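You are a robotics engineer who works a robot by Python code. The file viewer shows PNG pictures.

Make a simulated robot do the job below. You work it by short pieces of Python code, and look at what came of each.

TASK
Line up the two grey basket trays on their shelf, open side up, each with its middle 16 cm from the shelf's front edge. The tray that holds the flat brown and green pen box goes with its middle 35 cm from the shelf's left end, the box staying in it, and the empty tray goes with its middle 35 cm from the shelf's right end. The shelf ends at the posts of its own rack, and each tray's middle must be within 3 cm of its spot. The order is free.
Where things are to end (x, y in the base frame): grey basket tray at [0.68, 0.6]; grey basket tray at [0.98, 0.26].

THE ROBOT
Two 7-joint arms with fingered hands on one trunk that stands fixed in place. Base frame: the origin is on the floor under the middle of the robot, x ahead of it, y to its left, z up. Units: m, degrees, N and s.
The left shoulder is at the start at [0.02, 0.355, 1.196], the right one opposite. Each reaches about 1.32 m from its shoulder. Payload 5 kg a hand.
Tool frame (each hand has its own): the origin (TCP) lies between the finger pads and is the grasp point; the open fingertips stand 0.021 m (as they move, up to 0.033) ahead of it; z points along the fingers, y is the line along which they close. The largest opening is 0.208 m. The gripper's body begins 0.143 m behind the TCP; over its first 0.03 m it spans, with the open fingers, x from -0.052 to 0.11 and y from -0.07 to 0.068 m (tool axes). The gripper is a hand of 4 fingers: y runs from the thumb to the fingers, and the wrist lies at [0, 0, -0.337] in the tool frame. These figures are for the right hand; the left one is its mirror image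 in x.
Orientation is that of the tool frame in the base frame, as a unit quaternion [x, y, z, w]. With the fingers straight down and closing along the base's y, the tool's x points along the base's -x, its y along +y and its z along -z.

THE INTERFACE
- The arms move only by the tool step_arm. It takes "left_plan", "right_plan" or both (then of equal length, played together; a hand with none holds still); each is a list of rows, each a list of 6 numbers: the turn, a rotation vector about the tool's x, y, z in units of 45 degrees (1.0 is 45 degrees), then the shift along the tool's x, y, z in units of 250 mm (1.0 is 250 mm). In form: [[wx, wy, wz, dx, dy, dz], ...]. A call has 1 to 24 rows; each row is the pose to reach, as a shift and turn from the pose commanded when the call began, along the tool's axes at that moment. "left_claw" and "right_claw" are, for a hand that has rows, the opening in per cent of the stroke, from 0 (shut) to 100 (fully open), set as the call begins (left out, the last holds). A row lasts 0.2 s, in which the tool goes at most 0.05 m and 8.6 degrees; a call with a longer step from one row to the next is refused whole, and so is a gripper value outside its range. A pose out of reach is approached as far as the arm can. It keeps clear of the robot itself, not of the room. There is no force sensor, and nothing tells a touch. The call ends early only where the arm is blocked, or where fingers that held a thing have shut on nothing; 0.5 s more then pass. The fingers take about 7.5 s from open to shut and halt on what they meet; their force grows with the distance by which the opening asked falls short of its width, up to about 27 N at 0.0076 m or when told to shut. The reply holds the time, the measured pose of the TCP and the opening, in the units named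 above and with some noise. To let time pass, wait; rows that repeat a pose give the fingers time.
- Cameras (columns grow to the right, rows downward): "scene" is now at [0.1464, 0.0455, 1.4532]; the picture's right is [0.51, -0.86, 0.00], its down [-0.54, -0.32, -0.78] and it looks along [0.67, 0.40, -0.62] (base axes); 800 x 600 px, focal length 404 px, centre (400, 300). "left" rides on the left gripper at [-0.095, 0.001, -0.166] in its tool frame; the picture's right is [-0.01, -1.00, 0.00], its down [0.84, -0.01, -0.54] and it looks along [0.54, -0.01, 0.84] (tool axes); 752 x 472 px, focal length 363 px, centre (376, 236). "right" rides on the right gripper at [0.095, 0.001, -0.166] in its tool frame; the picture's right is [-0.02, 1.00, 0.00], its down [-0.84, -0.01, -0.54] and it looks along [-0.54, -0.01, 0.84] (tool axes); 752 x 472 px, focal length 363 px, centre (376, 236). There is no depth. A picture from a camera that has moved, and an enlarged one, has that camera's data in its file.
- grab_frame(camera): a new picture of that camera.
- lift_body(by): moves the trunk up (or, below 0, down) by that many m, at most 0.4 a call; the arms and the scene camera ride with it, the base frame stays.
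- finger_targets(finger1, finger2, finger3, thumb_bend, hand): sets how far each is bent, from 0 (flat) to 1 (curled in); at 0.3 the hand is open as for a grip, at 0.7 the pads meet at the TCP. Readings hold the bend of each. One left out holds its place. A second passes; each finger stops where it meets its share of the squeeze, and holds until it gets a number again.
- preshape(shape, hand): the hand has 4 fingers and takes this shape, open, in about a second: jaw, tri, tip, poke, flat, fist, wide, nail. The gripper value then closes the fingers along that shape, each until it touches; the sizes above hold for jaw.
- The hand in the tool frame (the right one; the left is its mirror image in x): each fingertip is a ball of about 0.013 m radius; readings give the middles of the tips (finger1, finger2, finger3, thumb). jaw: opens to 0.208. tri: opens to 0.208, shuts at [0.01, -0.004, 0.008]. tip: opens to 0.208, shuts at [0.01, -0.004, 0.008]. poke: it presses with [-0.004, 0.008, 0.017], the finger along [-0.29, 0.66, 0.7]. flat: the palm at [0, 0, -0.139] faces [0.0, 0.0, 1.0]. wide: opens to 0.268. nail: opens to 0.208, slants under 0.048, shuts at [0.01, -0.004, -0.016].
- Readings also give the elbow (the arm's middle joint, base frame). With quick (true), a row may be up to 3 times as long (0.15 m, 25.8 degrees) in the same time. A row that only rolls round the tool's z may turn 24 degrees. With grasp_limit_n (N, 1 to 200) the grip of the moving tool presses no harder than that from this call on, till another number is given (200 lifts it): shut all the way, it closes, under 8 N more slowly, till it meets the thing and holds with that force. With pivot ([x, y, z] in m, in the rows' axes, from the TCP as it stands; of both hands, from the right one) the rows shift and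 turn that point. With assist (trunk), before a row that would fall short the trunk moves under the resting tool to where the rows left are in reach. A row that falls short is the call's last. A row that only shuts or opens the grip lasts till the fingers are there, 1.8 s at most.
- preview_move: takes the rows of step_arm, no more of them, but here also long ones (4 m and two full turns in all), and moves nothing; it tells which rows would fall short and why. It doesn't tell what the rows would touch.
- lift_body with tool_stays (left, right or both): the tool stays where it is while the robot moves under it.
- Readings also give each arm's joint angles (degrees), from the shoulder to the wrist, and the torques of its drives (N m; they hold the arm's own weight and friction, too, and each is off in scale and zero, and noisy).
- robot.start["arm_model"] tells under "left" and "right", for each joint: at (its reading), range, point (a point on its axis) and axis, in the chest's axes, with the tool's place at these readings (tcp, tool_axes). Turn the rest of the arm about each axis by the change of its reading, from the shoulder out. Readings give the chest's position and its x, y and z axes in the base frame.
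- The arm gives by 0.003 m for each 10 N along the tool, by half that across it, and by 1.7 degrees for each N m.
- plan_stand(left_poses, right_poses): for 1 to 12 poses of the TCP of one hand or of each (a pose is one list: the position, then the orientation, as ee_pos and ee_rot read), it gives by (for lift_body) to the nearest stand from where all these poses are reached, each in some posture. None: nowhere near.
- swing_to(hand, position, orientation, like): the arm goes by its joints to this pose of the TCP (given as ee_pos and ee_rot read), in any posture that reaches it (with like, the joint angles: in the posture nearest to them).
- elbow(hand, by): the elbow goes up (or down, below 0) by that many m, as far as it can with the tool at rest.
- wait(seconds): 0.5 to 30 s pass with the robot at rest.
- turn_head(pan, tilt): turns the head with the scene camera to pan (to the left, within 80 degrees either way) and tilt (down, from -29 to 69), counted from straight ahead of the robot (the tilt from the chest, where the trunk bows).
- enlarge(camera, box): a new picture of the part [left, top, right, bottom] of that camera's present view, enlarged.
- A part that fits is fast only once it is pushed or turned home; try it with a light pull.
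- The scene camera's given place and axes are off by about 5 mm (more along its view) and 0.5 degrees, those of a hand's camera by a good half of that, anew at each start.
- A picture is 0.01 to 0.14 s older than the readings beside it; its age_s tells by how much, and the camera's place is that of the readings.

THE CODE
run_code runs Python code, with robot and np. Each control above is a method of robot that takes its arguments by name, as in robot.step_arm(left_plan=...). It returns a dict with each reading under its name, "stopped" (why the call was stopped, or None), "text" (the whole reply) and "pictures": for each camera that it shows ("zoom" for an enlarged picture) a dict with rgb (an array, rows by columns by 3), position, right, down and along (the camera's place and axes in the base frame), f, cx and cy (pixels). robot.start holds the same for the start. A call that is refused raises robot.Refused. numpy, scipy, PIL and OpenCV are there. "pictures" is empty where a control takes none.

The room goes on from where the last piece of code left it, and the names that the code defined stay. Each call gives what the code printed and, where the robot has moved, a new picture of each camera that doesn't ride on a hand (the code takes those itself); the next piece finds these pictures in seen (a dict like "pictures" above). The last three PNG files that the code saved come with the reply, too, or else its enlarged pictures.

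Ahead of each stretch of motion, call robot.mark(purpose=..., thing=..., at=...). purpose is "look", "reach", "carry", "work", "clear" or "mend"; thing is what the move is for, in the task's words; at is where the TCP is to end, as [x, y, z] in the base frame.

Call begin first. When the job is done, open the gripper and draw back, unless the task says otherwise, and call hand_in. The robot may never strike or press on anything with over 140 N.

Request:
begin()

```text
The code runs in /workdir/runs/start0.
time: 0.0
left_ee_pos: [0.2332, 0.7266, 1.0953]
left_ee_rot: [0.0, 1.0, 0.0, 0.001]
left_opening: 0.2079
left_shape: jaw
left_bend: [0.3, 0.3, 0.3, 0.3]
left_fingertips: [[-0.029, 0.1173, 0.0078], [0.0299, 0.1168, 0.0081], [0.0283, -0.1174, 0.0079], [-0.0292, -0.117, 0.008]]
left_joint angles: [61.5, 129.1, -43.2, 129.1, -61.3, 96.3, -81.1]
left_joint torques: [-5.29, 23.19, 24.19, -10.6, 0.02, -0.25, -0.01]
left_elbow: [-0.2328, 0.7681, 1.3645]
right_ee_pos: [0.4676, -0.0007, 1.1248]
right_ee_rot: [-0.224, 0.974, 0.001, 0.001]
right_opening: 0.2082
right_shape: jaw
right_bend: [0.3, 0.3, 0.3, 0.3]
right_fingertips: [[0.0286, 0.1156, 0.0095], [-0.0292, 0.1158, 0.009], [-0.029, -0.1162, 0.0092], [0.0289, -0.1172, 0.0086]]
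right_joint angles: [139.1, 14.3, -109.3, 109.1, -45.1, 73.8, 143.8]
right_joint torques: [42.87, 9.22, 19.01, -16.66, 0.06, 0.25, 0.33]
right_elbow: [0.3581, -0.4472, 1.5669]
trunk travel left (down, up): [-0.574, 0.047]
chest position: [0.0, 0.0, 1.1958]
chest axes: [[1.0, 0.0, -0.0008], [0.0, 1.0, 0.0], [0.0008, 0.0, 1.0]]
head pan, tilt: [30.9, 38.6]
at 0 s; pictures: scene
```

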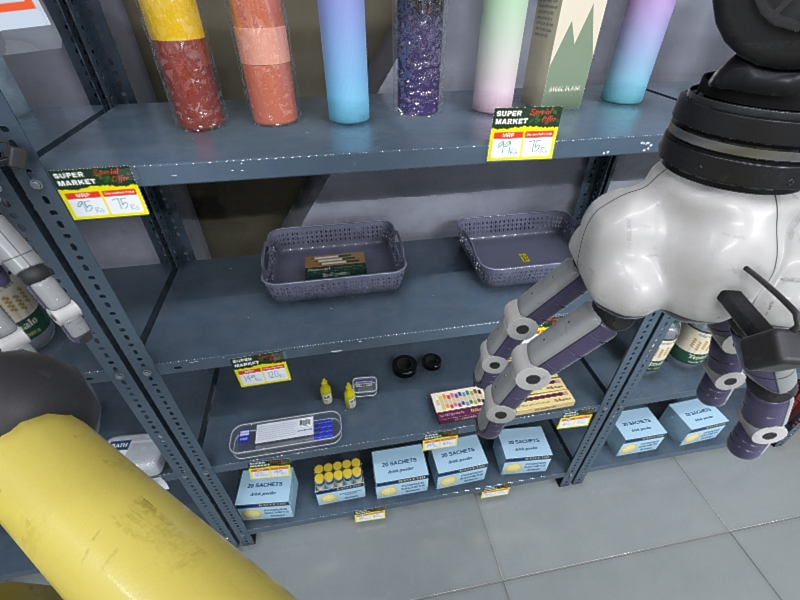

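```python
import json
s=robot.start
print(s.keys())
print(s['arm_model'])
for k,v in s['pictures'].items():
    print(k,{a:b for a,b in v.items() if a!='rgb'})
from PIL import Image
P0=s['pictures']['scene']
Image.fromarray(P0['rgb']).resize((1600,1200),Image.LANCZOS).save('s0.png')
for c in ['left','right']:
    r=robot.grab_frame(camera=c)
    p=r['pictures'][c]
    print({a:b for a,b in p.items() if a!='rgb'})
    Image.fromarray(p['rgb']).save(c+'0.png')
    globals()['P0'+c]=p
```

```text
dict_keys(['stopped', 'text', 'time', 'left_ee_pos', 'left_ee_rot', 'left_opening', 'left_shape', 'left_bend', 'left_fingertips', 'left_joint angles', 'left_joint torques', 'left_elbow', 'right_ee_pos', 'right_ee_rot', 'right_opening', 'right_shape', 'right_bend', 'right_fingertips', 'right_joint angles', 'right_joint torques', 'right_elbow', 'trunk travel left (down, up)', 'chest position', 'chest axes', 'head pan, tilt', 'pictures', 'arm_model'])
{'left': {'at': [61.47, 129.1, -43.23, 129.1, -61.32, 96.25, -81.08], 'range': [[-66.0, 170.0], [-23.0, 147.0], [-147.0, 147.0], [2.0, 144.0], [-164.0, 164.0], [-115.0, 115.0], [-172.0, 172.0]], 'point': [[0.02, 0.2686, 0.0], [0.02, 0.3553, 0.0], [-0.0647, 0.474, 0.046], [-0.232, 0.7669, 0.1678], [-0.0811, 0.7762, 0.2021], [0.233, 0.7268, 0.2372], [0.2331, 0.7269, 0.1822]], 'axis': [[0.0, -1.0, 0.0], [0.4777, 0.0, 0.8785], [0.554, -0.7761, -0.3012], [0.1696, 0.4594, -0.8719], [-0.9819, 0.1542, -0.1097], [0.1552, 0.9879, 0.0003], [-0.0008, -0.0002, 1.0]], 'slides': [False, False, False, False, False, False, False], 'tcp': [0.2333, 0.7269, -0.1], 'tool_axes': [[-1.0, 0.0001, -0.0008], [0.0001, 1.0, 0.0002], [0.0008, 0.0002, -1.0]]}, 'right': {'at': [139.1, 14.31, -109.31, 109.11, -45.07, 73.84, 143.79], 'range': [[-66.0, 170.0], [-23.0, 147.0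], [-147.0, 147.0], [2.0, 144.0], [-164.0, 164.0], [-115.0, 115.0], [-172.0, 172.0]], 'point': [[0.02, -0.2686, 0.0], [0.02, -0.3553, 0.0], [0.117, -0.3931, 0.112], [0.3583, -0.4473, 0.3717], [0.4115, -0.3026, 0.3551], [0.4668, -0.0003, 0.2663], [0.4668, -0.0003, 0.2113]], 'axis': [[0.0, -1.0, 0.0], [0.7558, 0.0, -0.6548], [0.6345, -0.2472, 0.7323], [-0.6597, 0.3205, 0.6797], [0.1728, 0.945, -0.2778], [-0.9837, 0.1797, -0.0006], [0.0007, 0.0004, -1.0]], 'slides': [False, False, False, False, False, False, False], 'tcp': [0.467, -0.0002, -0.0709], 'tool_axes': [[-0.8999, -0.4361, -0.0008], [-0.4361, 0.8999, 0.0001], [0.0007, 0.0004, -1.0]]}}
scene {'position': array([0.1464, 0.0455, 1.4532]), 'right': array([ 0.5133, -0.8582,  0.    ]), 'down': array([-0.5355, -0.3203, -0.7815]), 'along': array([ 0.6707,  0.4011, -0.6239]), 'f': 403.6, 'cx': 400.0, 'cy': 300.0, 'age_s': 0.039}
right {'position': array([ 0.3803, -0.0402,  1.2911]), 'right': array([-4.225e-01,  9.063e-01,  4.000e-04]), 'down': array([0.7642, 0.356 , 0.5378]), 'along': array([ 0.4873,  0.2275, -0.8431]), 'f': 363.1, 'cx': 376.0, 'cy': 236.0, 'age_s': 0.021}
left {'position': array([0.3291, 0.7291, 1.2622]), 'right': array([ 0.0143, -0.9999, -0.0011]), 'down': array([-0.8425, -0.0126,  0.5386]), 'along': array([-0.5386, -0.0067, -0.8426]), 'f': 363.1, 'cx': 376.0, 'cy': 236.0, 'age_s': 0.051}
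{'position': array([0.3291, 0.7291, 1.2622]), 'right': array([ 0.0143, -0.9999, -0.0011]), 'down': array([-0.8425, -0.0126,  0.5386]), 'along': array([-0.5386, -0.0067, -0.8426]), 'f': 363.1, 'cx': 376.0, 'cy': 236.0, 'age_s': 0.051}
{'position': array([ 0.3803, -0.0402,  1.2911]), 'right': array([-4.225e-01,  9.063e-01,  4.000e-04]), 'down': array([0.7642, 0.356 , 0.5378]), 'along': array([ 0.4873,  0.2275, -0.8431]), 'f': 363.1, 'cx': 376.0, 'cy': 236.0, 'age_s': 0.021}
at 0 s; pictures: s0.png, left0.png, right0.png
```

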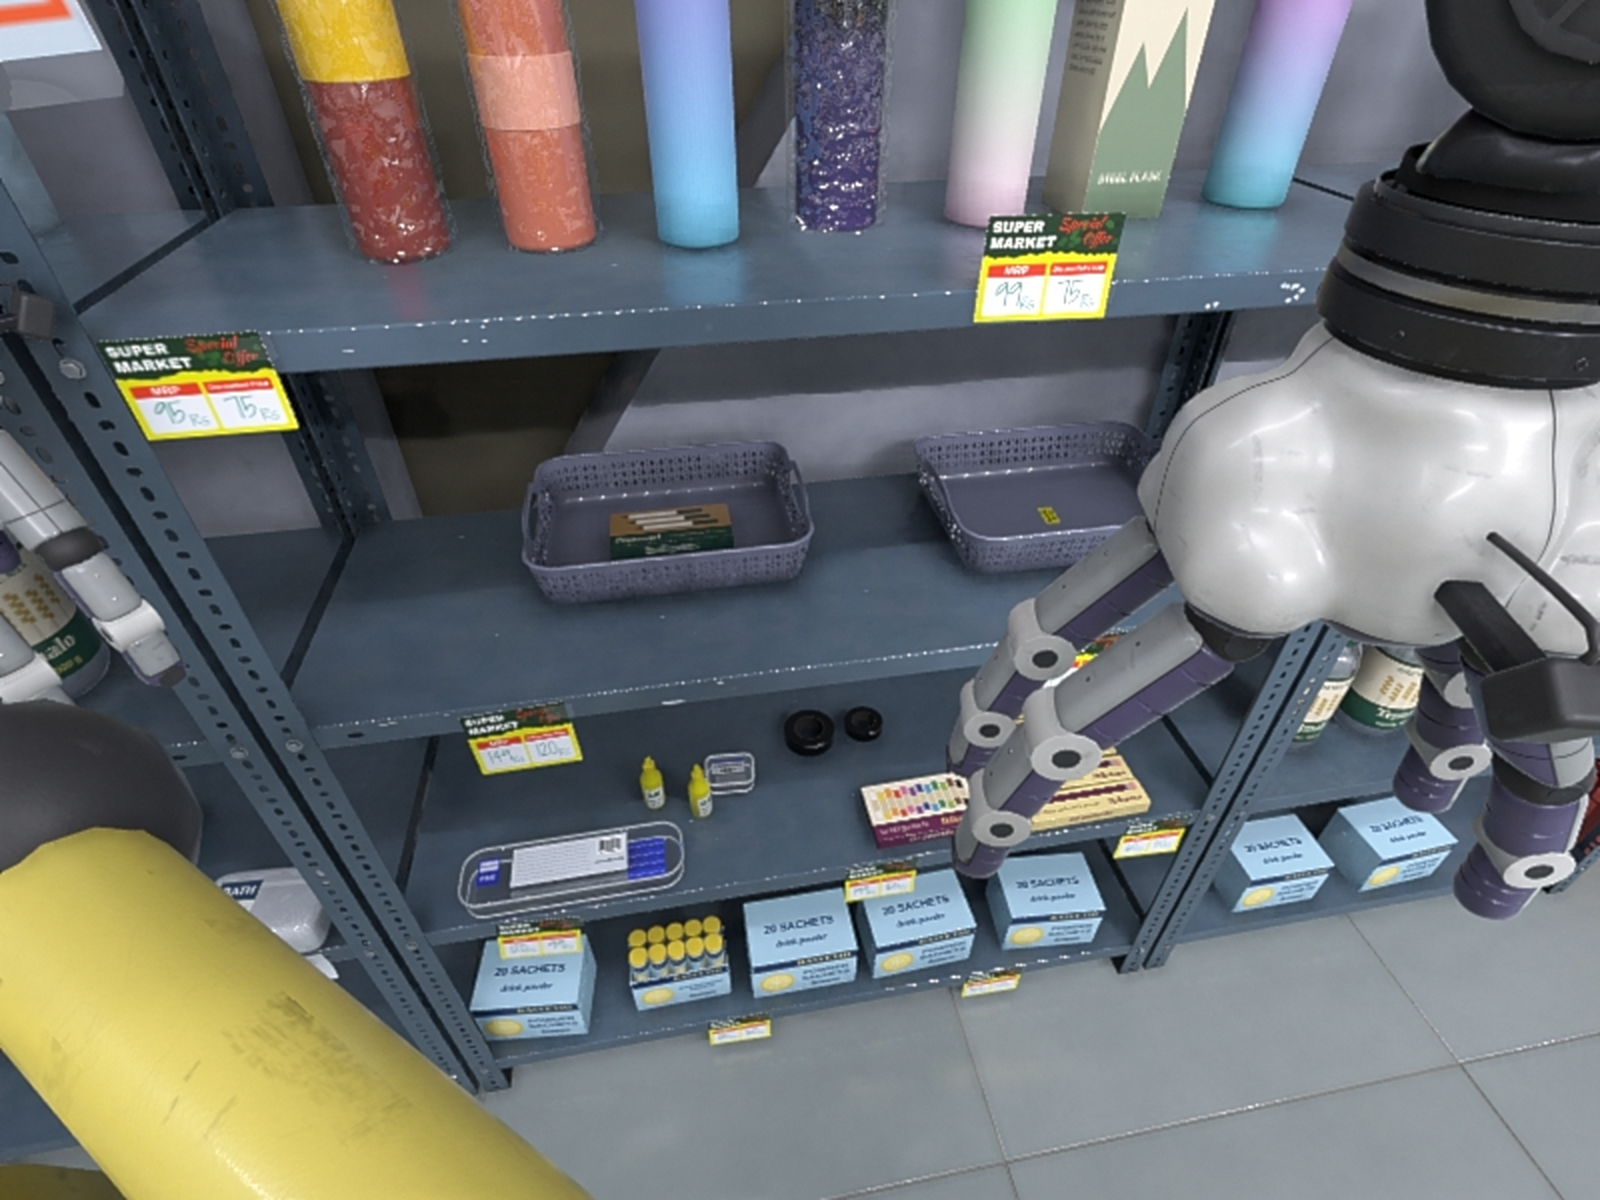

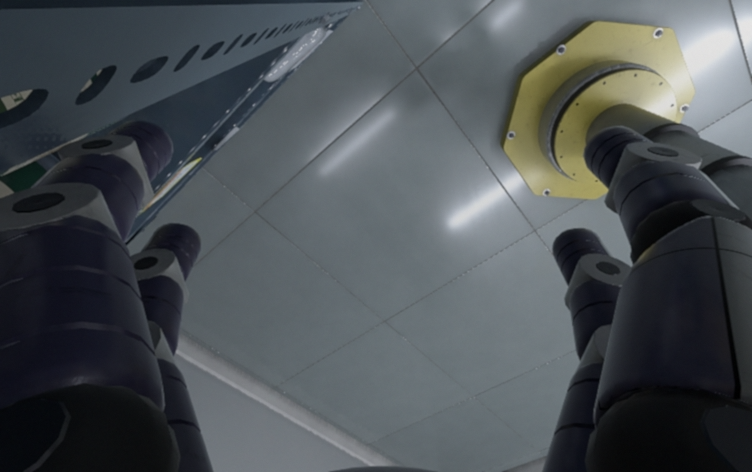

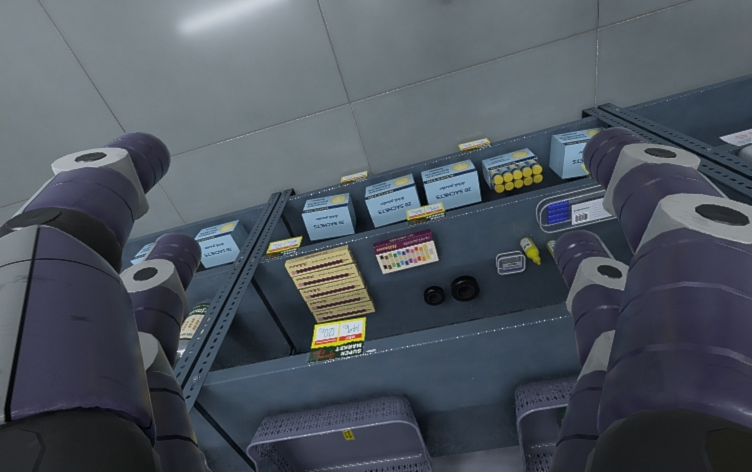

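```python
def zoom(cam,box,name):
    r=robot.enlarge(camera=cam,box=box)
    p=r['pictures']['zoom']
    Image.fromarray(p['rgb']).save(name+'.png')
    print(name,p['rgb'].shape,{a:b for a,b in p.items() if a!='rgb'})
    return p
Z1=zoom('scene',[240,190,440,340],'z1')
Z2=zoom('scene',[430,180,630,330],'z2')
Z3=zoom('right',[220,290,480,472],'z3')
```

```text
z1 (600, 800, 3) {'position': array([0.1464, 0.0455, 1.4532]), 'right': array([ 0.5133, -0.8582,  0.    ]), 'down': array([-0.5355, -0.3203, -0.7815]), 'along': array([ 0.6707,  0.4011, -0.6239]), 'f': 1614.3, 'cx': 640.0, 'cy': 440.0, 'age_s': 0.039}
z2 (600, 800, 3) {'position': array([0.1464, 0.0455, 1.4532]), 'right': array([ 0.5133, -0.8582,  0.    ]), 'down': array([-0.5355, -0.3203, -0.7815]), 'along': array([ 0.6707,  0.4011, -0.6239]), 'f': 1614.3, 'cx': -120.0, 'cy': 480.0, 'age_s': 0.039}
z3 (472, 752, 3) {'position': array([ 0.3803, -0.0402,  1.2911]), 'right': array([-4.225e-01,  9.063e-01,  4.000e-04]), 'down': array([0.7642, 0.356 , 0.5378]), 'along': array([ 0.4873,  0.2275, -0.8431]), 'f': 941.7, 'cx': 443.4, 'cy': -140.0, 'age_s': 0.021}
at 0 s; pictures: z1.png, z2.png, z3.png
```

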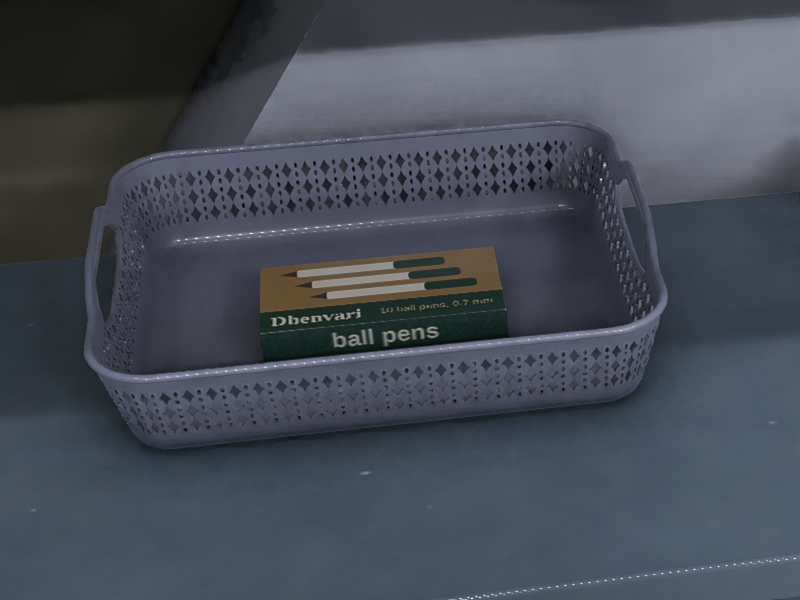

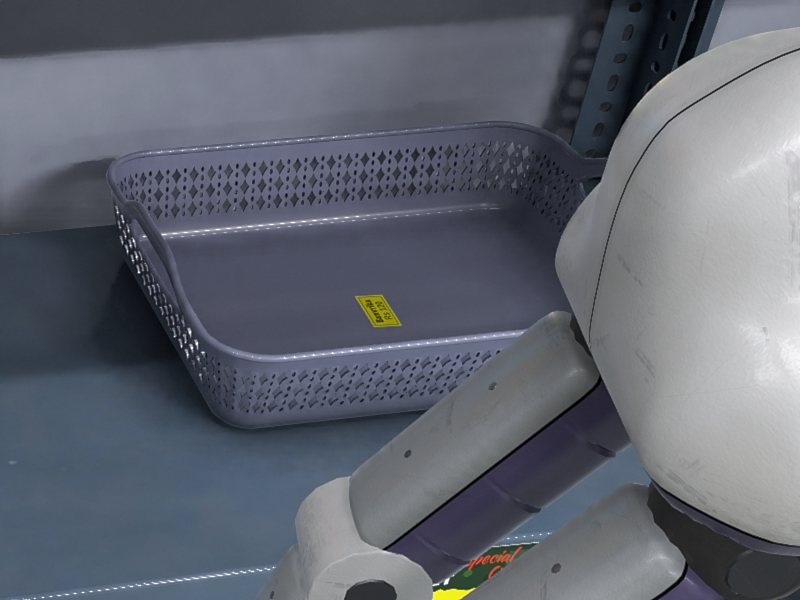

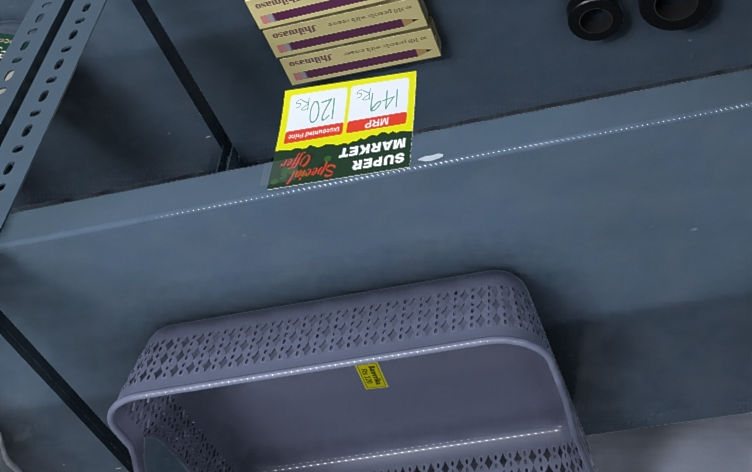

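```python
def ray(p,u,v):
    d=np.array(p['along'])+np.array(p['right'])*(u-p['cx'])/p['f']+np.array(p['down'])*(v-p['cy'])/p['f']
    return np.array(p['position']),d/np.linalg.norm(d)
def tri(*obs):
    A=np.zeros((3,3));b=np.zeros(3)
    rs=[ray(*o) for o in obs]
    for o,d in rs:
        M=np.eye(3)-np.outer(d,d);A+=M;b+=M@o
    x=np.linalg.solve(A,b)
    return x,[round(float(np.linalg.norm(np.cross(x-o,d))),4) for o,d in rs]
def onz(p,u,v,z):
    o,d=ray(p,u,v);return o+d*(z-o[2])/d[2]
def proj(p,X):
    X=np.array(X)-p['position'];w=X@p['along']
    return np.stack([p['cx']+p['f']*(X@p['right'])/w,p['cy']+p['f']*(X@p['down'])/w],-1)
np.set_printoptions(precision=4,suppress=True)
print(tri((Z2,355,296),(Z3,388,387)))
print(tri((Z2,383,294),(Z3,365,390)))
print(tri((Z2,12,463),(Z3,694,229)))
print('black',tri((P0,404,361),(P0right,466,291)),tri((P0,431.5,358),(P0right,434,298)))
print('floor',tri((P0,502,582),(P0right,349,102)))
Z4=zoom('scene',[100,290,300,440],'z4')
Z5=zoom('scene',[0,80,200,230],'z5')
Z6=zoom('scene',[540,280,740,430],'z6')
```

```text
(array([1.0978, 0.2449, 0.877 ]), [0.0002, 0.0002])
(array([1.1093, 0.2295, 0.8773]), [0.0002, 0.0002])
(array([0.8248, 0.3611, 0.873 ]), [0.001, 0.001])
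black (array([0.8869, 0.4736, 0.5235]), [0.0042, 0.0042]) (array([0.9572, 0.4137, 0.5076]), [0.0027, 0.0027])
floor (array([ 0.6717, -0.0041,  0.0104]), [0.0009, 0.0009])
z4 (600, 800, 3) {'position': array([0.1464, 0.0455, 1.4532]), 'right': array([ 0.5133, -0.8582,  0.    ]), 'down': array([-0.5355, -0.3203, -0.7815]), 'along': array([ 0.6707,  0.4011, -0.6239]), 'f': 1614.3, 'cx': 1200.0, 'cy': 40.0, 'age_s': 0.039}
z5 (600, 800, 3) {'position': array([0.1464, 0.0455, 1.4532]), 'right': array([ 0.5133, -0.8582,  0.    ]), 'down': array([-0.5355, -0.3203, -0.7815]), 'along': array([ 0.6707,  0.4011, -0.6239]), 'f': 1614.3, 'cx': 1600.0, 'cy': 880.0, 'age_s': 0.039}
z6 (600, 800, 3) {'position': array([0.1464, 0.0455, 1.4532]), 'right': array([ 0.5133, -0.8582,  0.    ]), 'down': array([-0.5355, -0.3203, -0.7815]), 'along': array([ 0.6707,  0.4011, -0.6239]), 'f': 1614.3, 'cx': -560.0, 'cy': 80.0, 'age_s': 0.039}
at 0 s; pictures: z4.png, z5.png, z6.png
```

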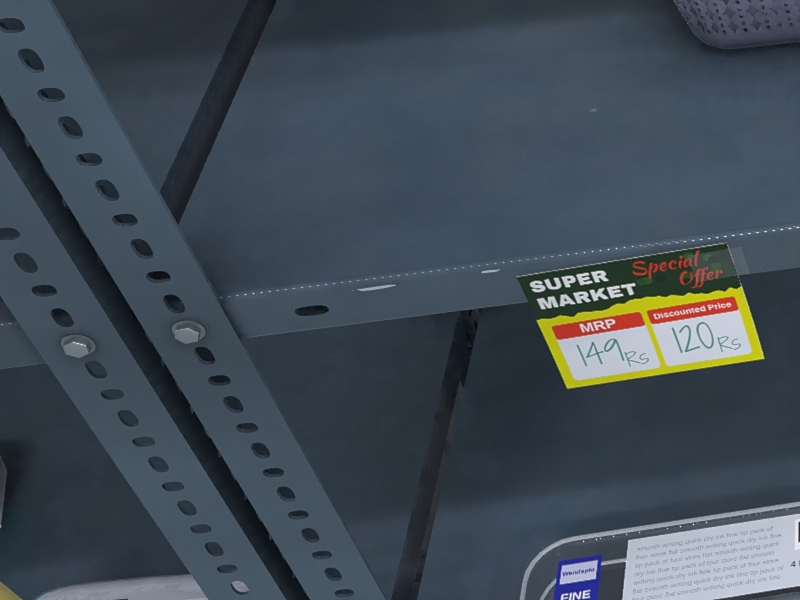

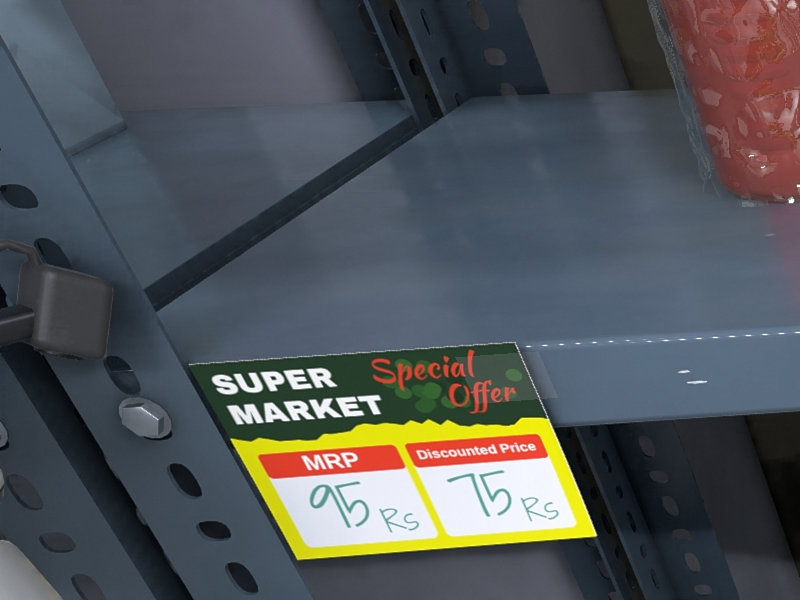

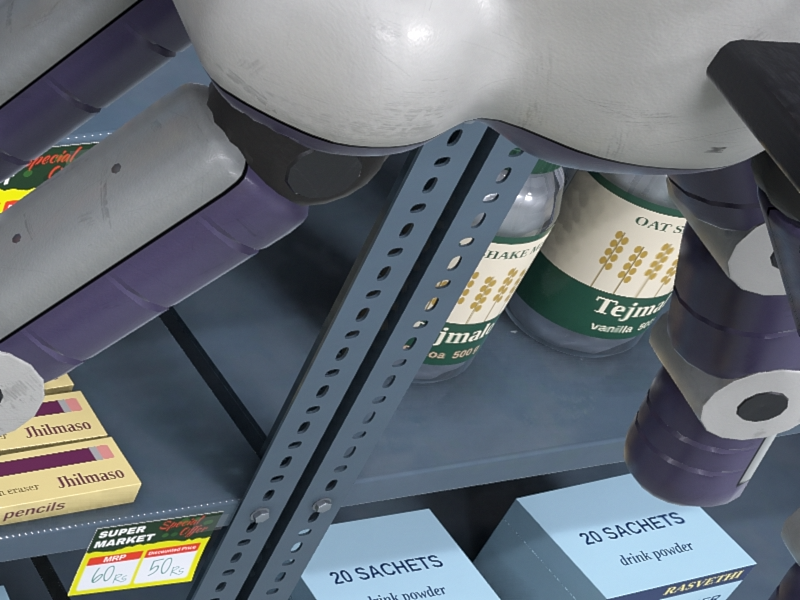

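```python
zs=0.873
pts=[onz(Z4,222,297,zs),onz(Z4,795,229,zs),onz(Z1,470,598,zs),onz(Z1,795,558,zs),onz(Z2,270,568,zs),onz(Z3,160,216,zs),onz(Z3,745,104,zs),onz(Z3,5,246,zs)]
for p in pts:print(p)
pts=np.array(pts)[:,:2]
c=pts.mean(0);U,S,Vt=np.linalg.svd(pts-c);eu=Vt[0]*np.sign(Vt[0][0]);ev=np.array([-eu[1],eu[0]])
print(eu,ev,np.degrees(np.arctan2(ev[1],ev[0])),(pts-c)@ev)
def uv0(X): X=np.array(X)[:2]-c; return np.array([X@eu,X@ev])
print('left end',uv0(onz(Z4,178,222,zs)),uv0(onz(Z4,275,5,zs)),uv0(onz(P0,178,269,zs)))
print('right end',uv0(onz(Z3,3,311,zs)),uv0(onz(Z3,110,425,zs)))
print('back',uv0(onz(Z1,780,194,zs)),uv0(onz(Z1,20,262,zs)),uv0(onz(Z3,740,413,zs)))
print('targets',uv0([.68,.6]),uv0([.98,.26]))
```

```text
[0.3592 0.7201 0.873 ]
[0.5351 0.515  0.873 ]
[0.6138 0.4267 0.873 ]
[0.7264 0.2971 0.873 ]
[0.8128 0.199  0.873 ]
[0.9705 0.0182 0.873 ]
[0.7071 0.3223 0.873 ]
[ 1.0497 -0.0728  0.873 ]
[ 0.6574 -0.7536] [0.7536 0.6574] 41.098642804045205 [ 0.0008 -0.0015 -0.0002 -0.0005  0.      0.      0.0015 -0.    ]
left end [-0.589   0.0588] [-0.5883  0.242 ] [-0.5897  0.3372]
right end [0.5413 0.0701] [0.5398 0.2433]
back [0.0927 0.3708] [-0.4292  0.3734] [0.0214 0.3733]
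targets [-0.2512  0.1636] [0.2023 0.1662]
at 0 s; pictures: none, as the robot has not moved
```

```python
EU=np.array([*eu,0]);EV=np.array([*ev,0]);EZ=np.array([0,0,1.]);C0=np.array([*c,0])
RS=np.stack([EU,EV,EZ],1)
def S2B(s): return C0+np.array(s)@RS.T
def B2S(X): return (np.array(X)-C0)@RS
def onv(p,u,v,vv):
    o,d=ray(p,u,v);o=B2S(o);d=d@RS
    return o+d*(vv-o[1])/d[1]
def onzs(p,u,v,z): return B2S(onz(p,u,v,z))
print('upper top',onv(Z5,560,345,0),onv(Z5,795,333,0),'lip bottom',onv(Z5,560,427,0),onv(Z5,795,412,0))
print('tag L',onv(Z5,298,560,-.002),onv(Z5,597,536,-.002))
print('tag R',onv(P0,487,161,-.002),onv(P0,552,159,-.002),onv(P0,495,108,-.002),onv(P0,562,106,-.002))
print('tag low L',onv(Z4,517,277,-.002),onv(Z4,727,243,-.002),'low R',onv(Z3,268,189,-.002),onv(Z3,410,167,-.002))
print('post L inner',onv(Z4,220,297,-0.003),'post R inner',onv(Z6,415,160,-0.003))
print('robot',B2S([0,0,0]),'shoulders',B2S([.02,.355,1.196]),B2S([.02,-.355,1.196]),'tcp',B2S(s['left_ee_pos']),B2S(s['right_ee_pos']),'cam',B2S(P0['position']))
for z in [.93,.94,.945,.95,.96]:
    print(z,'front rim B',onzs(Z2,290,357,z),onzs(Z2,520,332,z),onzs(Z3,150,395,z),onzs(Z3,490,338,z))
print('bottom B',onzs(Z2,245,429,zs),onzs(Z2,420,411,zs),onzs(Z3,165,326,zs),onzs(Z3,495,269,zs))
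print('bottom A',onzs(Z1,165,449,zs),onzs(Z1,610,401,zs))
```

```text
upper top [-0.4386  0.      1.2507] [-0.3621  0.      1.25  ] lip bottom [-0.4493  0.      1.2221] [-0.3705  0.      1.2218]
tag L [-0.5522 -0.002   1.1806] [-0.4514 -0.002   1.1811]
tag R [ 0.0639 -0.002   1.2269] [ 0.1751 -0.002   1.2232] [ 0.0652 -0.002   1.3046] [ 0.1711 -0.002   1.303 ]
tag low L [-0.4184 -0.002   0.8644] [-0.3163 -0.002   0.8697] low R [ 0.2977 -0.002   0.8697] [ 0.1961 -0.002   0.8744]
post L inner [-0.5511 -0.003   0.8768] post R inner [ 0.5071 -0.003   0.8237]
robot [-0.246  -0.7433  0.    ] shoulders [-0.5004 -0.4948  1.196 ] [ 0.0346 -0.9615  1.196 ] tcp [-0.6403 -0.0899  1.0953] [ 0.0619 -0.3913  1.1248] cam [-0.1841 -0.603   1.4532]
0.93 front rim B [0.184  0.1116 0.93  ] [0.3265 0.1123 0.93  ] [0.4246 0.1149 0.93  ] [0.1737 0.1133 0.93  ]
0.94 front rim B [0.1769 0.0979 0.94  ] [0.3168 0.0987 0.94  ] [0.4138 0.0984 0.94  ] [0.1698 0.0968 0.94  ]
0.945 front rim B [0.1734 0.0911 0.945 ] [0.3119 0.0918 0.945 ] [0.4084 0.0901 0.945 ] [0.1679 0.0885 0.945 ]
0.95 front rim B [0.1699 0.0843 0.95  ] [0.307 0.085 0.95 ] [0.403  0.0818 0.95  ] [0.166  0.0803 0.95  ]
0.96 front rim B [0.1629 0.0706 0.96  ] [0.2972 0.0713 0.96  ] [0.3921 0.0652 0.96  ] [0.1621 0.0638 0.96  ]
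bottom B [0.169  0.1216 0.873 ] [0.2802 0.1202 0.873 ] [0.4318 0.1223 0.873 ] [0.17   0.1231 0.873 ]
bottom A [-0.3241  0.1523  0.873 ] [-0.0661  0.1519  0.873 ]
at 0 s; pictures: none, as the robot has not moved
```

```python
import cv2
def rect(p,z,u0,u1,v0,v1,sc=2000,name=None):
    us=np.arange(u0,u1,1/sc);vs=np.arange(v1,v0,-1/sc)
    UU,VV=np.meshgrid(us,vs)
    X=S2B(np.stack([UU,VV,np.full_like(UU,z)],-1))
    m=proj(p,X).astype(np.float32)
    im=cv2.remap(np.ascontiguousarray(p['rgb']),m[...,0],m[...,1],cv2.INTER_CUBIC)
    im=np.clip(im.astype(float)*1.5,0,255).astype(np.uint8)
    for u in np.arange(np.ceil(u0/.05)*.05,u1,.05):
        x=int(round((u-u0)*sc));cv2.line(im,(x,0),(x,im.shape[0]),(255,255,0),1);cv2.putText(im,'%.2f'%u,(x+2,12),0,.4,(255,255,0))
    for v in np.arange(np.ceil(v0/.05)*.05,v1,.05):
        y=int(round((v1-v)*sc));cv2.line(im,(0,y),(im.shape[1],y),(255,255,0),1);cv2.putText(im,'%.2f'%v,(2,y-2),0,.4,(255,255,0))
    if name: Image.fromarray(im).save(name)
    return im
rect(Z1,.938,-.45,0.05,0.05,.42,name='ra.png')
rect(Z2,.938,.08,.58,0.05,.42,name='rb.png')
rect(Z3,.938,.08,.58,0.05,.42,name='rc.png');
```

```text
at 0 s; pictures: ra.png, rb.png, rc.png
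```

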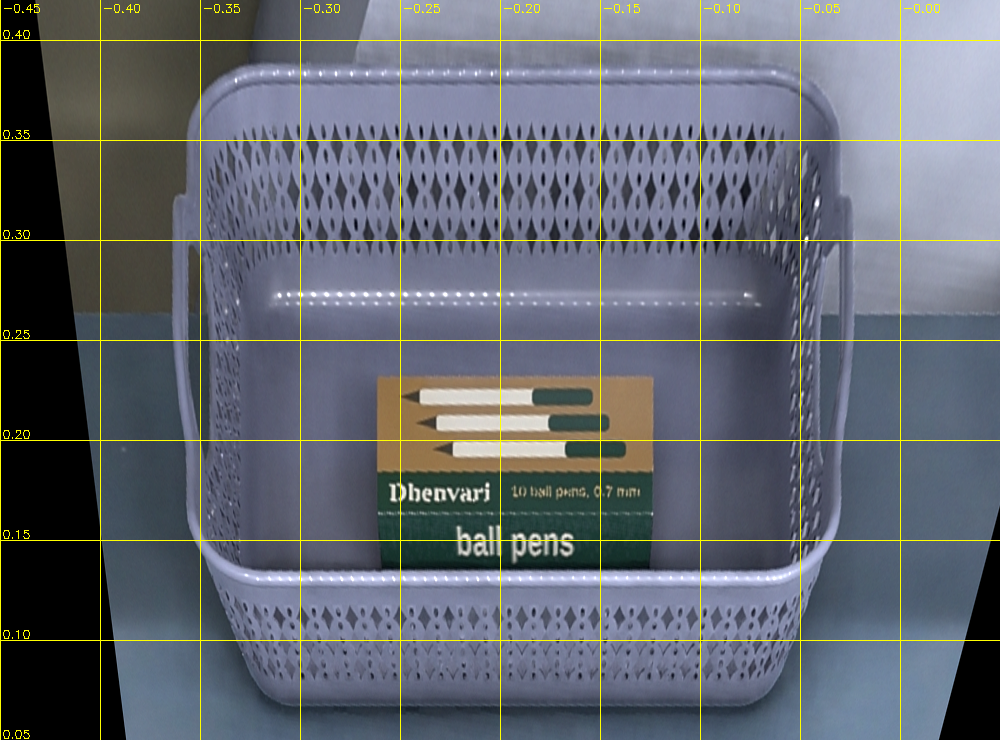

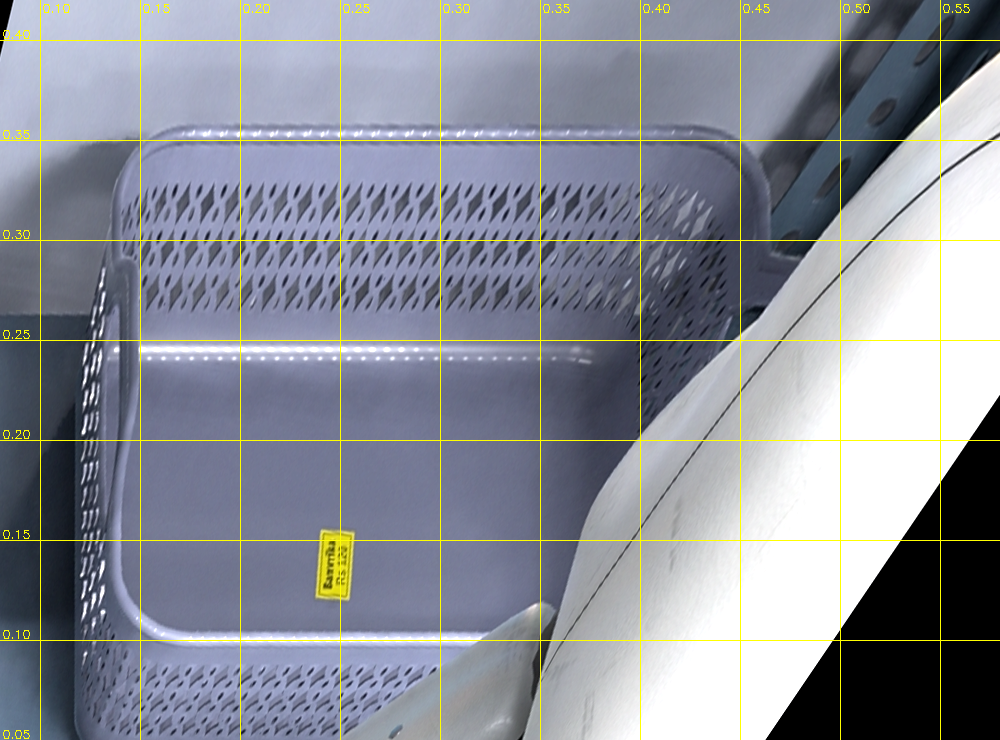

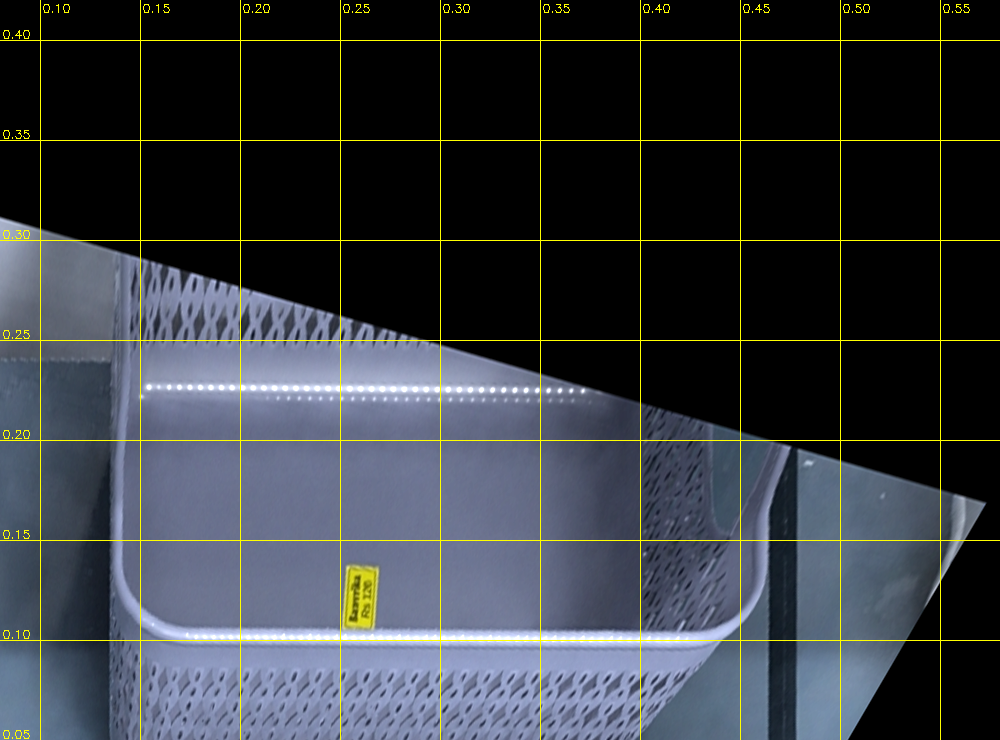

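```python
from scipy.spatial.transform import Rotation as Rot, Slerp
def Rtool(tilt,sgn):
    t=np.radians(tilt)
    z=np.array([0,np.sin(t),-np.cos(t)]);y=sgn*np.array([0,np.cos(t),np.sin(t)]);x=np.cross(y,z)
    return Rot.from_matrix(RS@np.stack([x,y,z],1))
cmd=[np.array(s['right_ee_pos']),Rot.from_quat(s['right_ee_rot'])]
def rows(poses,c0=None):
    p0,R0=c0 or cmd
    return [[*map(float,(R0.inv()*R).as_rotvec()/np.radians(45)),*map(float,R0.inv().apply(p-p0)/.25)] for p,R in poses]
gB=np.array([.215,.105,.932]);gA=np.array([-.255,.135,.932])
dB=np.array([-.101,-.065,0]);dA=np.array([-.053,-.095,0])
for sgn in (1,-1):
    R=Rtool(43,sgn);z=R.apply([0,0,1])
    ps=[S2B(gB)-.07*z,S2B(gB),S2B(gB+dB),S2B(gB+dB)-.07*z,S2B(gA)-.07*z,S2B(gA),S2B(gA+dA),S2B(gA+dA)-.15*z]
    r=robot.preview_move(right_plan=rows([(p,R) for p in ps]))
    print(sgn,np.degrees((cmd[1].inv()*R).magnitude()),r['text'])
# wrist radius from the silhouette
ax=np.array(s['right_ee_pos'])
for px in [(659,150),(680,95),(714,20),(570,245),(722,55)]:
    o,d=ray(P0,*px);n=np.cross(d,EZ);n/=np.linalg.norm(n);t=((ax-o)[:2]@d[:2])/(d[:2]@d[:2])
    print(px,abs((ax-o)@n),(o+d*t)[2]-ax[2])
```

```text
1 84.60542210658473 right hand would fall short: row 1, 2, 3, 4, 5, 6, 7, 8 (row 1: joint 3, 7 at its end (1 is at the shoulder); short by 0.024 m and 5.0 degrees; no clear posture reaches the last pose from here; it does with the tool turned by [17.0, 14.0, 20.0] degrees about the base axes; with assist the robot looks for a place from which the rows are in reach)
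right fingertips at the last pose, as now bent (base frame): [[0.522, 0.576, 1.113], [0.56, 0.533, 1.113], [0.432, 0.421, 0.955], [0.393, 0.464, 0.955]]
-1 111.15032602441168 right hand would fall short: row 5, 6, 7, 8 (row 5: the arm would meet the robot's body; short by 0.132 m and 0.0 degrees; no clear posture reaches the last pose from here; it does with the tool turned by [17.0, 14.0, 20.0] degrees about the base axes; with assist the robot looks for a place from which the rows are in reach)
right fingertips at the last pose, as now bent (base frame): [[0.432, 0.421, 0.955], [0.394, 0.465, 0.955], [0.522, 0.576, 1.113], [0.56, 0.533, 1.114]]
(659, 150) 0.037994551111778074 0.238811109294232
(680, 95) 0.038375782681217656 0.27211012464397055
(714, 20) 0.036296990873791415 0.31012610388963124
(570, 245) 0.07378601618070502 0.15870164747522142
(722, 55) 0.025770479019849003 0.2940557426221415
at 0 s; pictures: scene
```

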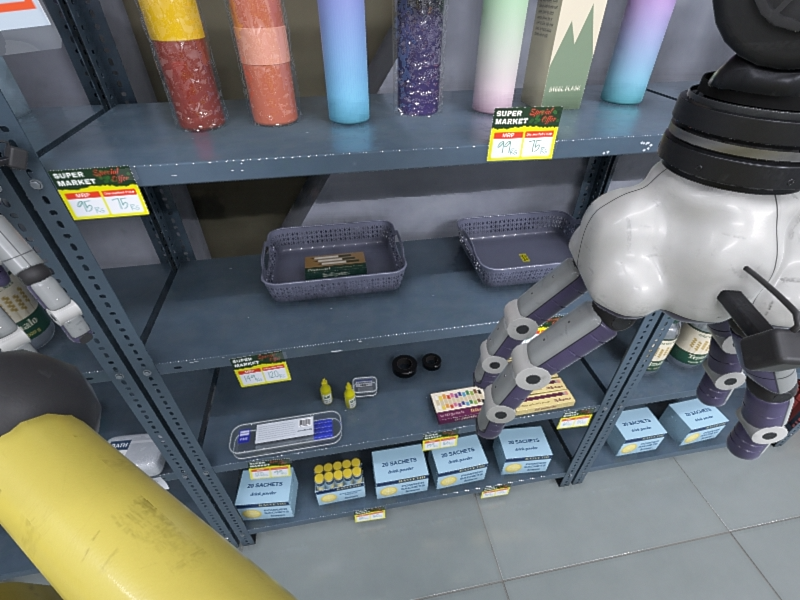

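```python
CMD={'right':[np.array([.467,-.0002,1.1249]),Rot.from_quat(s['right_ee_rot'])],'left':[np.array([.2333,.7269,1.0958]),Rot.from_quat(s['left_ee_rot'])]}
boxes={'postL':([-.66,-.004,0],[-.55,.045,2.2]),'postR':([.503,-.004,0],[.61,.045,2.2]),'upper':([-1.8,0,1.221],[1.8,.373,1.251]),'shelf':([-1.8,0,.843],[1.8,.373,.873]),
 'tagL':([-.553,-.006,1.18],[-.45,0,1.252]),'tagR':([.06,-.01,1.22],[.178,0,1.306]),'upper2':([-1.8,-.005,1.55],[1.8,.373,1.63])}
def hand_spheres(hand,op):
    m=1 if hand=='right' else -1
    L=[]
    for x in(-.029,.029):
        for sy in(-1,1):
            tip=np.array([x,sy*(op/2+.013),.016]);kn=np.array([x,sy*max(op/2+.013,.05),-.05]);ba=np.array([x,sy*.05,-.14])
            for t in np.linspace(0,1,4):L.append([*(tip+(kn-tip)*t),.013+.003*t]);L.append([*(kn+(ba-kn)*t),.019])
            L.append([x*.85,sy*.038,-.165,.034])
    L+=[[0,0,-.19,.055],[0,0,-.24,.04],[0,0,-.27,.04],[0,0,-.337,.052],[m*.095,0,-.166,.02]]
    return np.array(L)
def clearance(hand,poses,ops):
    out={}
    for i,((p,R),op) in enumerate(zip(poses,ops)):
        H=hand_spheres(hand,op);X=B2S(p+R.apply(H[:,:3]))
        for k,(lo,hi) in boxes.items():
            d=np.linalg.norm(np.maximum(0,np.maximum(np.array(lo)-X,X-np.array(hi))),axis=1)-H[:,3]
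            out.setdefault(k,[]).append(d.min())
    return {k:np.round(v,3) for k,v in out.items() if min(v)<.06}
def bez(P,t):
    P=[np.array(p,float) for p in P]
    while len(P)>1:P=[a+(b-a)*t for a,b in zip(P[:-1],P[1:])]
    return P[0]
def ease(t,k=.6): return (1-k)*t+k*(3*t*t-2*t**3)
def path(c0,ctrlS,R1,n,r0=0,r1=1):
    P=[c0[0]]+[S2B(q) for q in ctrlS];sl=Slerp([0,1],Rot.concatenate([c0[1],R1]))
    return [(bez(P,ease(t)),sl(np.clip(ease(np.clip((t-r0)/(r1-r0),0,1)),0,1))) for t in np.arange(1,n+1)/n]
def steps(c0,ps):
    q=[tuple(c0)]+ps
    return max(np.linalg.norm(b[0]-a[0]) for a,b in zip(q,q[1:])),max(np.degrees((a[1].inv()*b[1]).magnitude()) for a,b in zip(q,q[1:]))
RB=Rtool(36,-1);zB=RB.apply([0,0,1])@RS
preB=gB-.065*zB
pB=path(CMD['right'],[[.15,-.22,1.08],preB-.09*zB,preB],RB,24,0,.85)
print(steps(CMD['right'],pB),clearance('right',pB+[(S2B(gB),RB)],list(np.linspace(.208,.075,24))+[.045]))
print(robot.preview_move(right_plan=rows(pB[1::2]+[(S2B(q),RB) for q in(gB,gB+dB,gB+dB-.08*zB,gB+dB+[0,-.18,.14])],CMD['right']))['text'])
RA=Rtool(40,1);zA=RA.apply([0,0,1])@RS
for ua in(-.25,-.22,-.195):
    gA=np.array([ua,.135,.932]);preA=gA-.065*zA
    pA=path(CMD['left'],[[-.62,-.19,1.10],[-.35,-.14,1.09],preA-.09*zA,preA],RA,24,0.05,.85)
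    print(ua,steps(CMD['left'],pA),clearance('left',[tuple(CMD['left'])]+pA+[(S2B(gA),RA)],list(np.linspace(.208,.075,25))+[.045]))
    print(robot.preview_move(left_plan=rows(pA[1::2]+[(S2B(q),RA) for q in(gA,gA+dA,gA+dA-.04*zA,gA+dA-.08*zA,gA+dA+[0,-.14,.18])],CMD['left']))['text'])
Z7=zoom('scene',[460,85,600,190],'z7')
```

```text
(np.float64(0.03144973141962042), np.float64(6.963753696520233)) {'upper': array([0.312, 0.307, 0.298, 0.286, 0.266, 0.236, 0.205, 0.174, 0.144,
       0.117, 0.094, 0.076, 0.061, 0.051, 0.043, 0.036, 0.027, 0.023,
       0.024, 0.028, 0.032, 0.035, 0.037, 0.039, 0.043]), 'shelf': array([0.388, 0.38 , 0.369, 0.357, 0.342, 0.319, 0.293, 0.27 , 0.248,
       0.23 , 0.215, 0.199, 0.176, 0.155, 0.135, 0.117, 0.102, 0.089,
       0.078, 0.072, 0.067, 0.062, 0.059, 0.056, 0.012]), 'tagR': array([0.308, 0.299, 0.288, 0.275, 0.256, 0.227, 0.196, 0.165, 0.136,
       0.11 , 0.087, 0.068, 0.054, 0.042, 0.037, 0.026, 0.018, 0.016,
       0.019, 0.025, 0.031, 0.037, 0.039, 0.041, 0.04 ])}
every row is in reach
right fingertips at the last pose, as now bent (base frame): [[0.644, 0.045, 0.996], [0.605, 0.089, 0.996], [0.747, 0.212, 1.132], [0.785, 0.168, 1.133]]
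-0.25 (np.float64(0.03545187496078571), np.float64(4.216567484247879)) {'postL': array([-0.006,  0.002,  0.011,  0.011,  0.009,  0.016,  0.021,  0.023,
        0.021,  0.028,  0.038,  0.05 ,  0.077,  0.11 ,  0.14 ,  0.167,
        0.191,  0.21 ,  0.221,  0.229,  0.234,  0.238,  0.24 ,  0.241,
        0.241,  0.241]), 'upper': array([0.001, 0.008, 0.02 , 0.032, 0.041, 0.047, 0.053, 0.057, 0.059,
       0.058, 0.056, 0.051, 0.046, 0.042, 0.039, 0.034, 0.032, 0.025,
       0.02 , 0.022, 0.027, 0.034, 0.036, 0.04 , 0.042, 0.035]), 'shelf': array([0.194, 0.194, 0.196, 0.2  , 0.204, 0.208, 0.211, 0.214, 0.216,
       0.217, 0.216, 0.212, 0.202, 0.182, 0.162, 0.141, 0.122, 0.104,
       0.09 , 0.08 , 0.073, 0.066, 0.06 , 0.055, 0.051, 0.011]), 'tagL': array([0.01 , 0.012, 0.017, 0.028, 0.042, 0.057, 0.06 , 0.041, 0.031,
       0.029, 0.025, 0.021, 0.032, 0.031, 0.051, 0.075, 0.098, 0.115,
       0.123, 0.129, 0.135, 0.14 , 0.144, 0.146, 0.148, 0.162])}
left hand would fall short: row 4, 5, 6, 7, 8, 15, 16, 17 (row 4: joint 4 at its end (1 is at the shoulder); short by 0.014 m and 2.0 degrees; the last pose is in reach with the trunk moved by -0.1 m; with assist the robot looks for a place from which the rows are in reach)
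left fingertips at the last pose, as now bent (base frame): [[0.538, 0.506, 1.18], [0.5, 0.55, 1.18], [0.364, 0.432, 1.03], [0.403, 0.388, 1.03]]
-0.22 (np.float64(0.037530187667085664), np.float64(4.216567484247879)) {'postL': array([-0.006,  0.002,  0.011,  0.011,  0.009,  0.016,  0.021,  0.023,
        0.021,  0.031,  0.04 ,  0.056,  0.086,  0.122,  0.155,  0.185,
        0.211,  0.233,  0.246,  0.255,  0.262,  0.267,  0.27 ,  0.271,
        0.271,  0.271]), 'upper': array([0.001, 0.008, 0.02 , 0.032, 0.041, 0.047, 0.053, 0.057, 0.059,
       0.058, 0.056, 0.051, 0.046, 0.042, 0.039, 0.034, 0.032, 0.025,
       0.02 , 0.022, 0.027, 0.034, 0.036, 0.04 , 0.042, 0.035]), 'shelf': array([0.194, 0.194, 0.196, 0.2  , 0.204, 0.208, 0.211, 0.214, 0.216,
       0.217, 0.216, 0.212, 0.202, 0.182, 0.162, 0.141, 0.122, 0.104,
       0.09 , 0.08 , 0.073, 0.066, 0.06 , 0.055, 0.051, 0.011]), 'tagL': array([0.01 , 0.012, 0.017, 0.028, 0.042, 0.057, 0.059, 0.04 , 0.031,
       0.029, 0.025, 0.023, 0.032, 0.039, 0.064, 0.092, 0.117, 0.137,
       0.147, 0.156, 0.163, 0.169, 0.173, 0.176, 0.177, 0.19 ])}
left hand would fall short: row 4, 5, 6, 7, 15, 16, 17 (row 4: joint 4 at its end (1 is at the shoulder); short by 0.016 m and 2.0 degrees; the last pose is in reach with the trunk moved by -0.1 m; with assist the robot looks for a place from which the rows are in reach)
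left fingertips at the last pose, as now bent (base frame): [[0.558, 0.484, 1.18], [0.52, 0.527, 1.18], [0.384, 0.409, 1.03], [0.422, 0.366, 1.03]]
-0.195 (np.float64(0.03937104484450537), np.float64(4.216567484247879)) {'postL': array([-0.006,  0.002,  0.011,  0.011,  0.009,  0.016,  0.021,  0.023,
        0.021,  0.033,  0.042,  0.061,  0.094,  0.132,  0.167,  0.199,
        0.228,  0.251,  0.267,  0.278,  0.286,  0.291,  0.294,  0.296,
        0.296,  0.296]), 'upper': array([0.001, 0.008, 0.02 , 0.032, 0.041, 0.047, 0.053, 0.057, 0.059,
       0.058, 0.056, 0.051, 0.046, 0.042, 0.039, 0.034, 0.032, 0.025,
       0.02 , 0.022, 0.027, 0.034, 0.036, 0.04 , 0.042, 0.035]), 'shelf': array([0.194, 0.194, 0.196, 0.2  , 0.204, 0.208, 0.211, 0.214, 0.216,
       0.217, 0.216, 0.212, 0.202, 0.182, 0.162, 0.141, 0.122, 0.104,
       0.09 , 0.08 , 0.073, 0.066, 0.06 , 0.055, 0.051, 0.011]), 'tagL': array([0.01 , 0.012, 0.017, 0.028, 0.042, 0.057, 0.059, 0.04 , 0.031,
       0.029, 0.025, 0.026, 0.033, 0.046, 0.075, 0.106, 0.133, 0.155,
       0.167, 0.178, 0.186, 0.193, 0.197, 0.2  , 0.202, 0.214])}
left hand would fall short: row 4, 5, 6, 7, 17 (row 4: joint 4 at its end (1 is at the shoulder); short by 0.016 m and 2.0 degrees; the last pose is in reach with the trunk moved by -0.05 m; with assist the robot looks for a place from which the rows are in reach)
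left fingertips at the last pose, as now bent (base frame): [[0.574, 0.465, 1.18], [0.536, 0.508, 1.18], [0.401, 0.391, 1.03], [0.439, 0.347, 1.03]]
z7 (600, 800, 3) {'position': array([0.1464, 0.0455, 1.4532]), 'right': array([ 0.5133, -0.8582,  0.    ]), 'down': array([-0.5355, -0.3203, -0.7815]), 'along': array([ 0.6707,  0.4011, -0.6239]), 'f': 2306.1, 'cx': -342.9, 'cy': 1228.6, 'age_s': 0.039}
at 0 s; pictures: scene, z7.png
```

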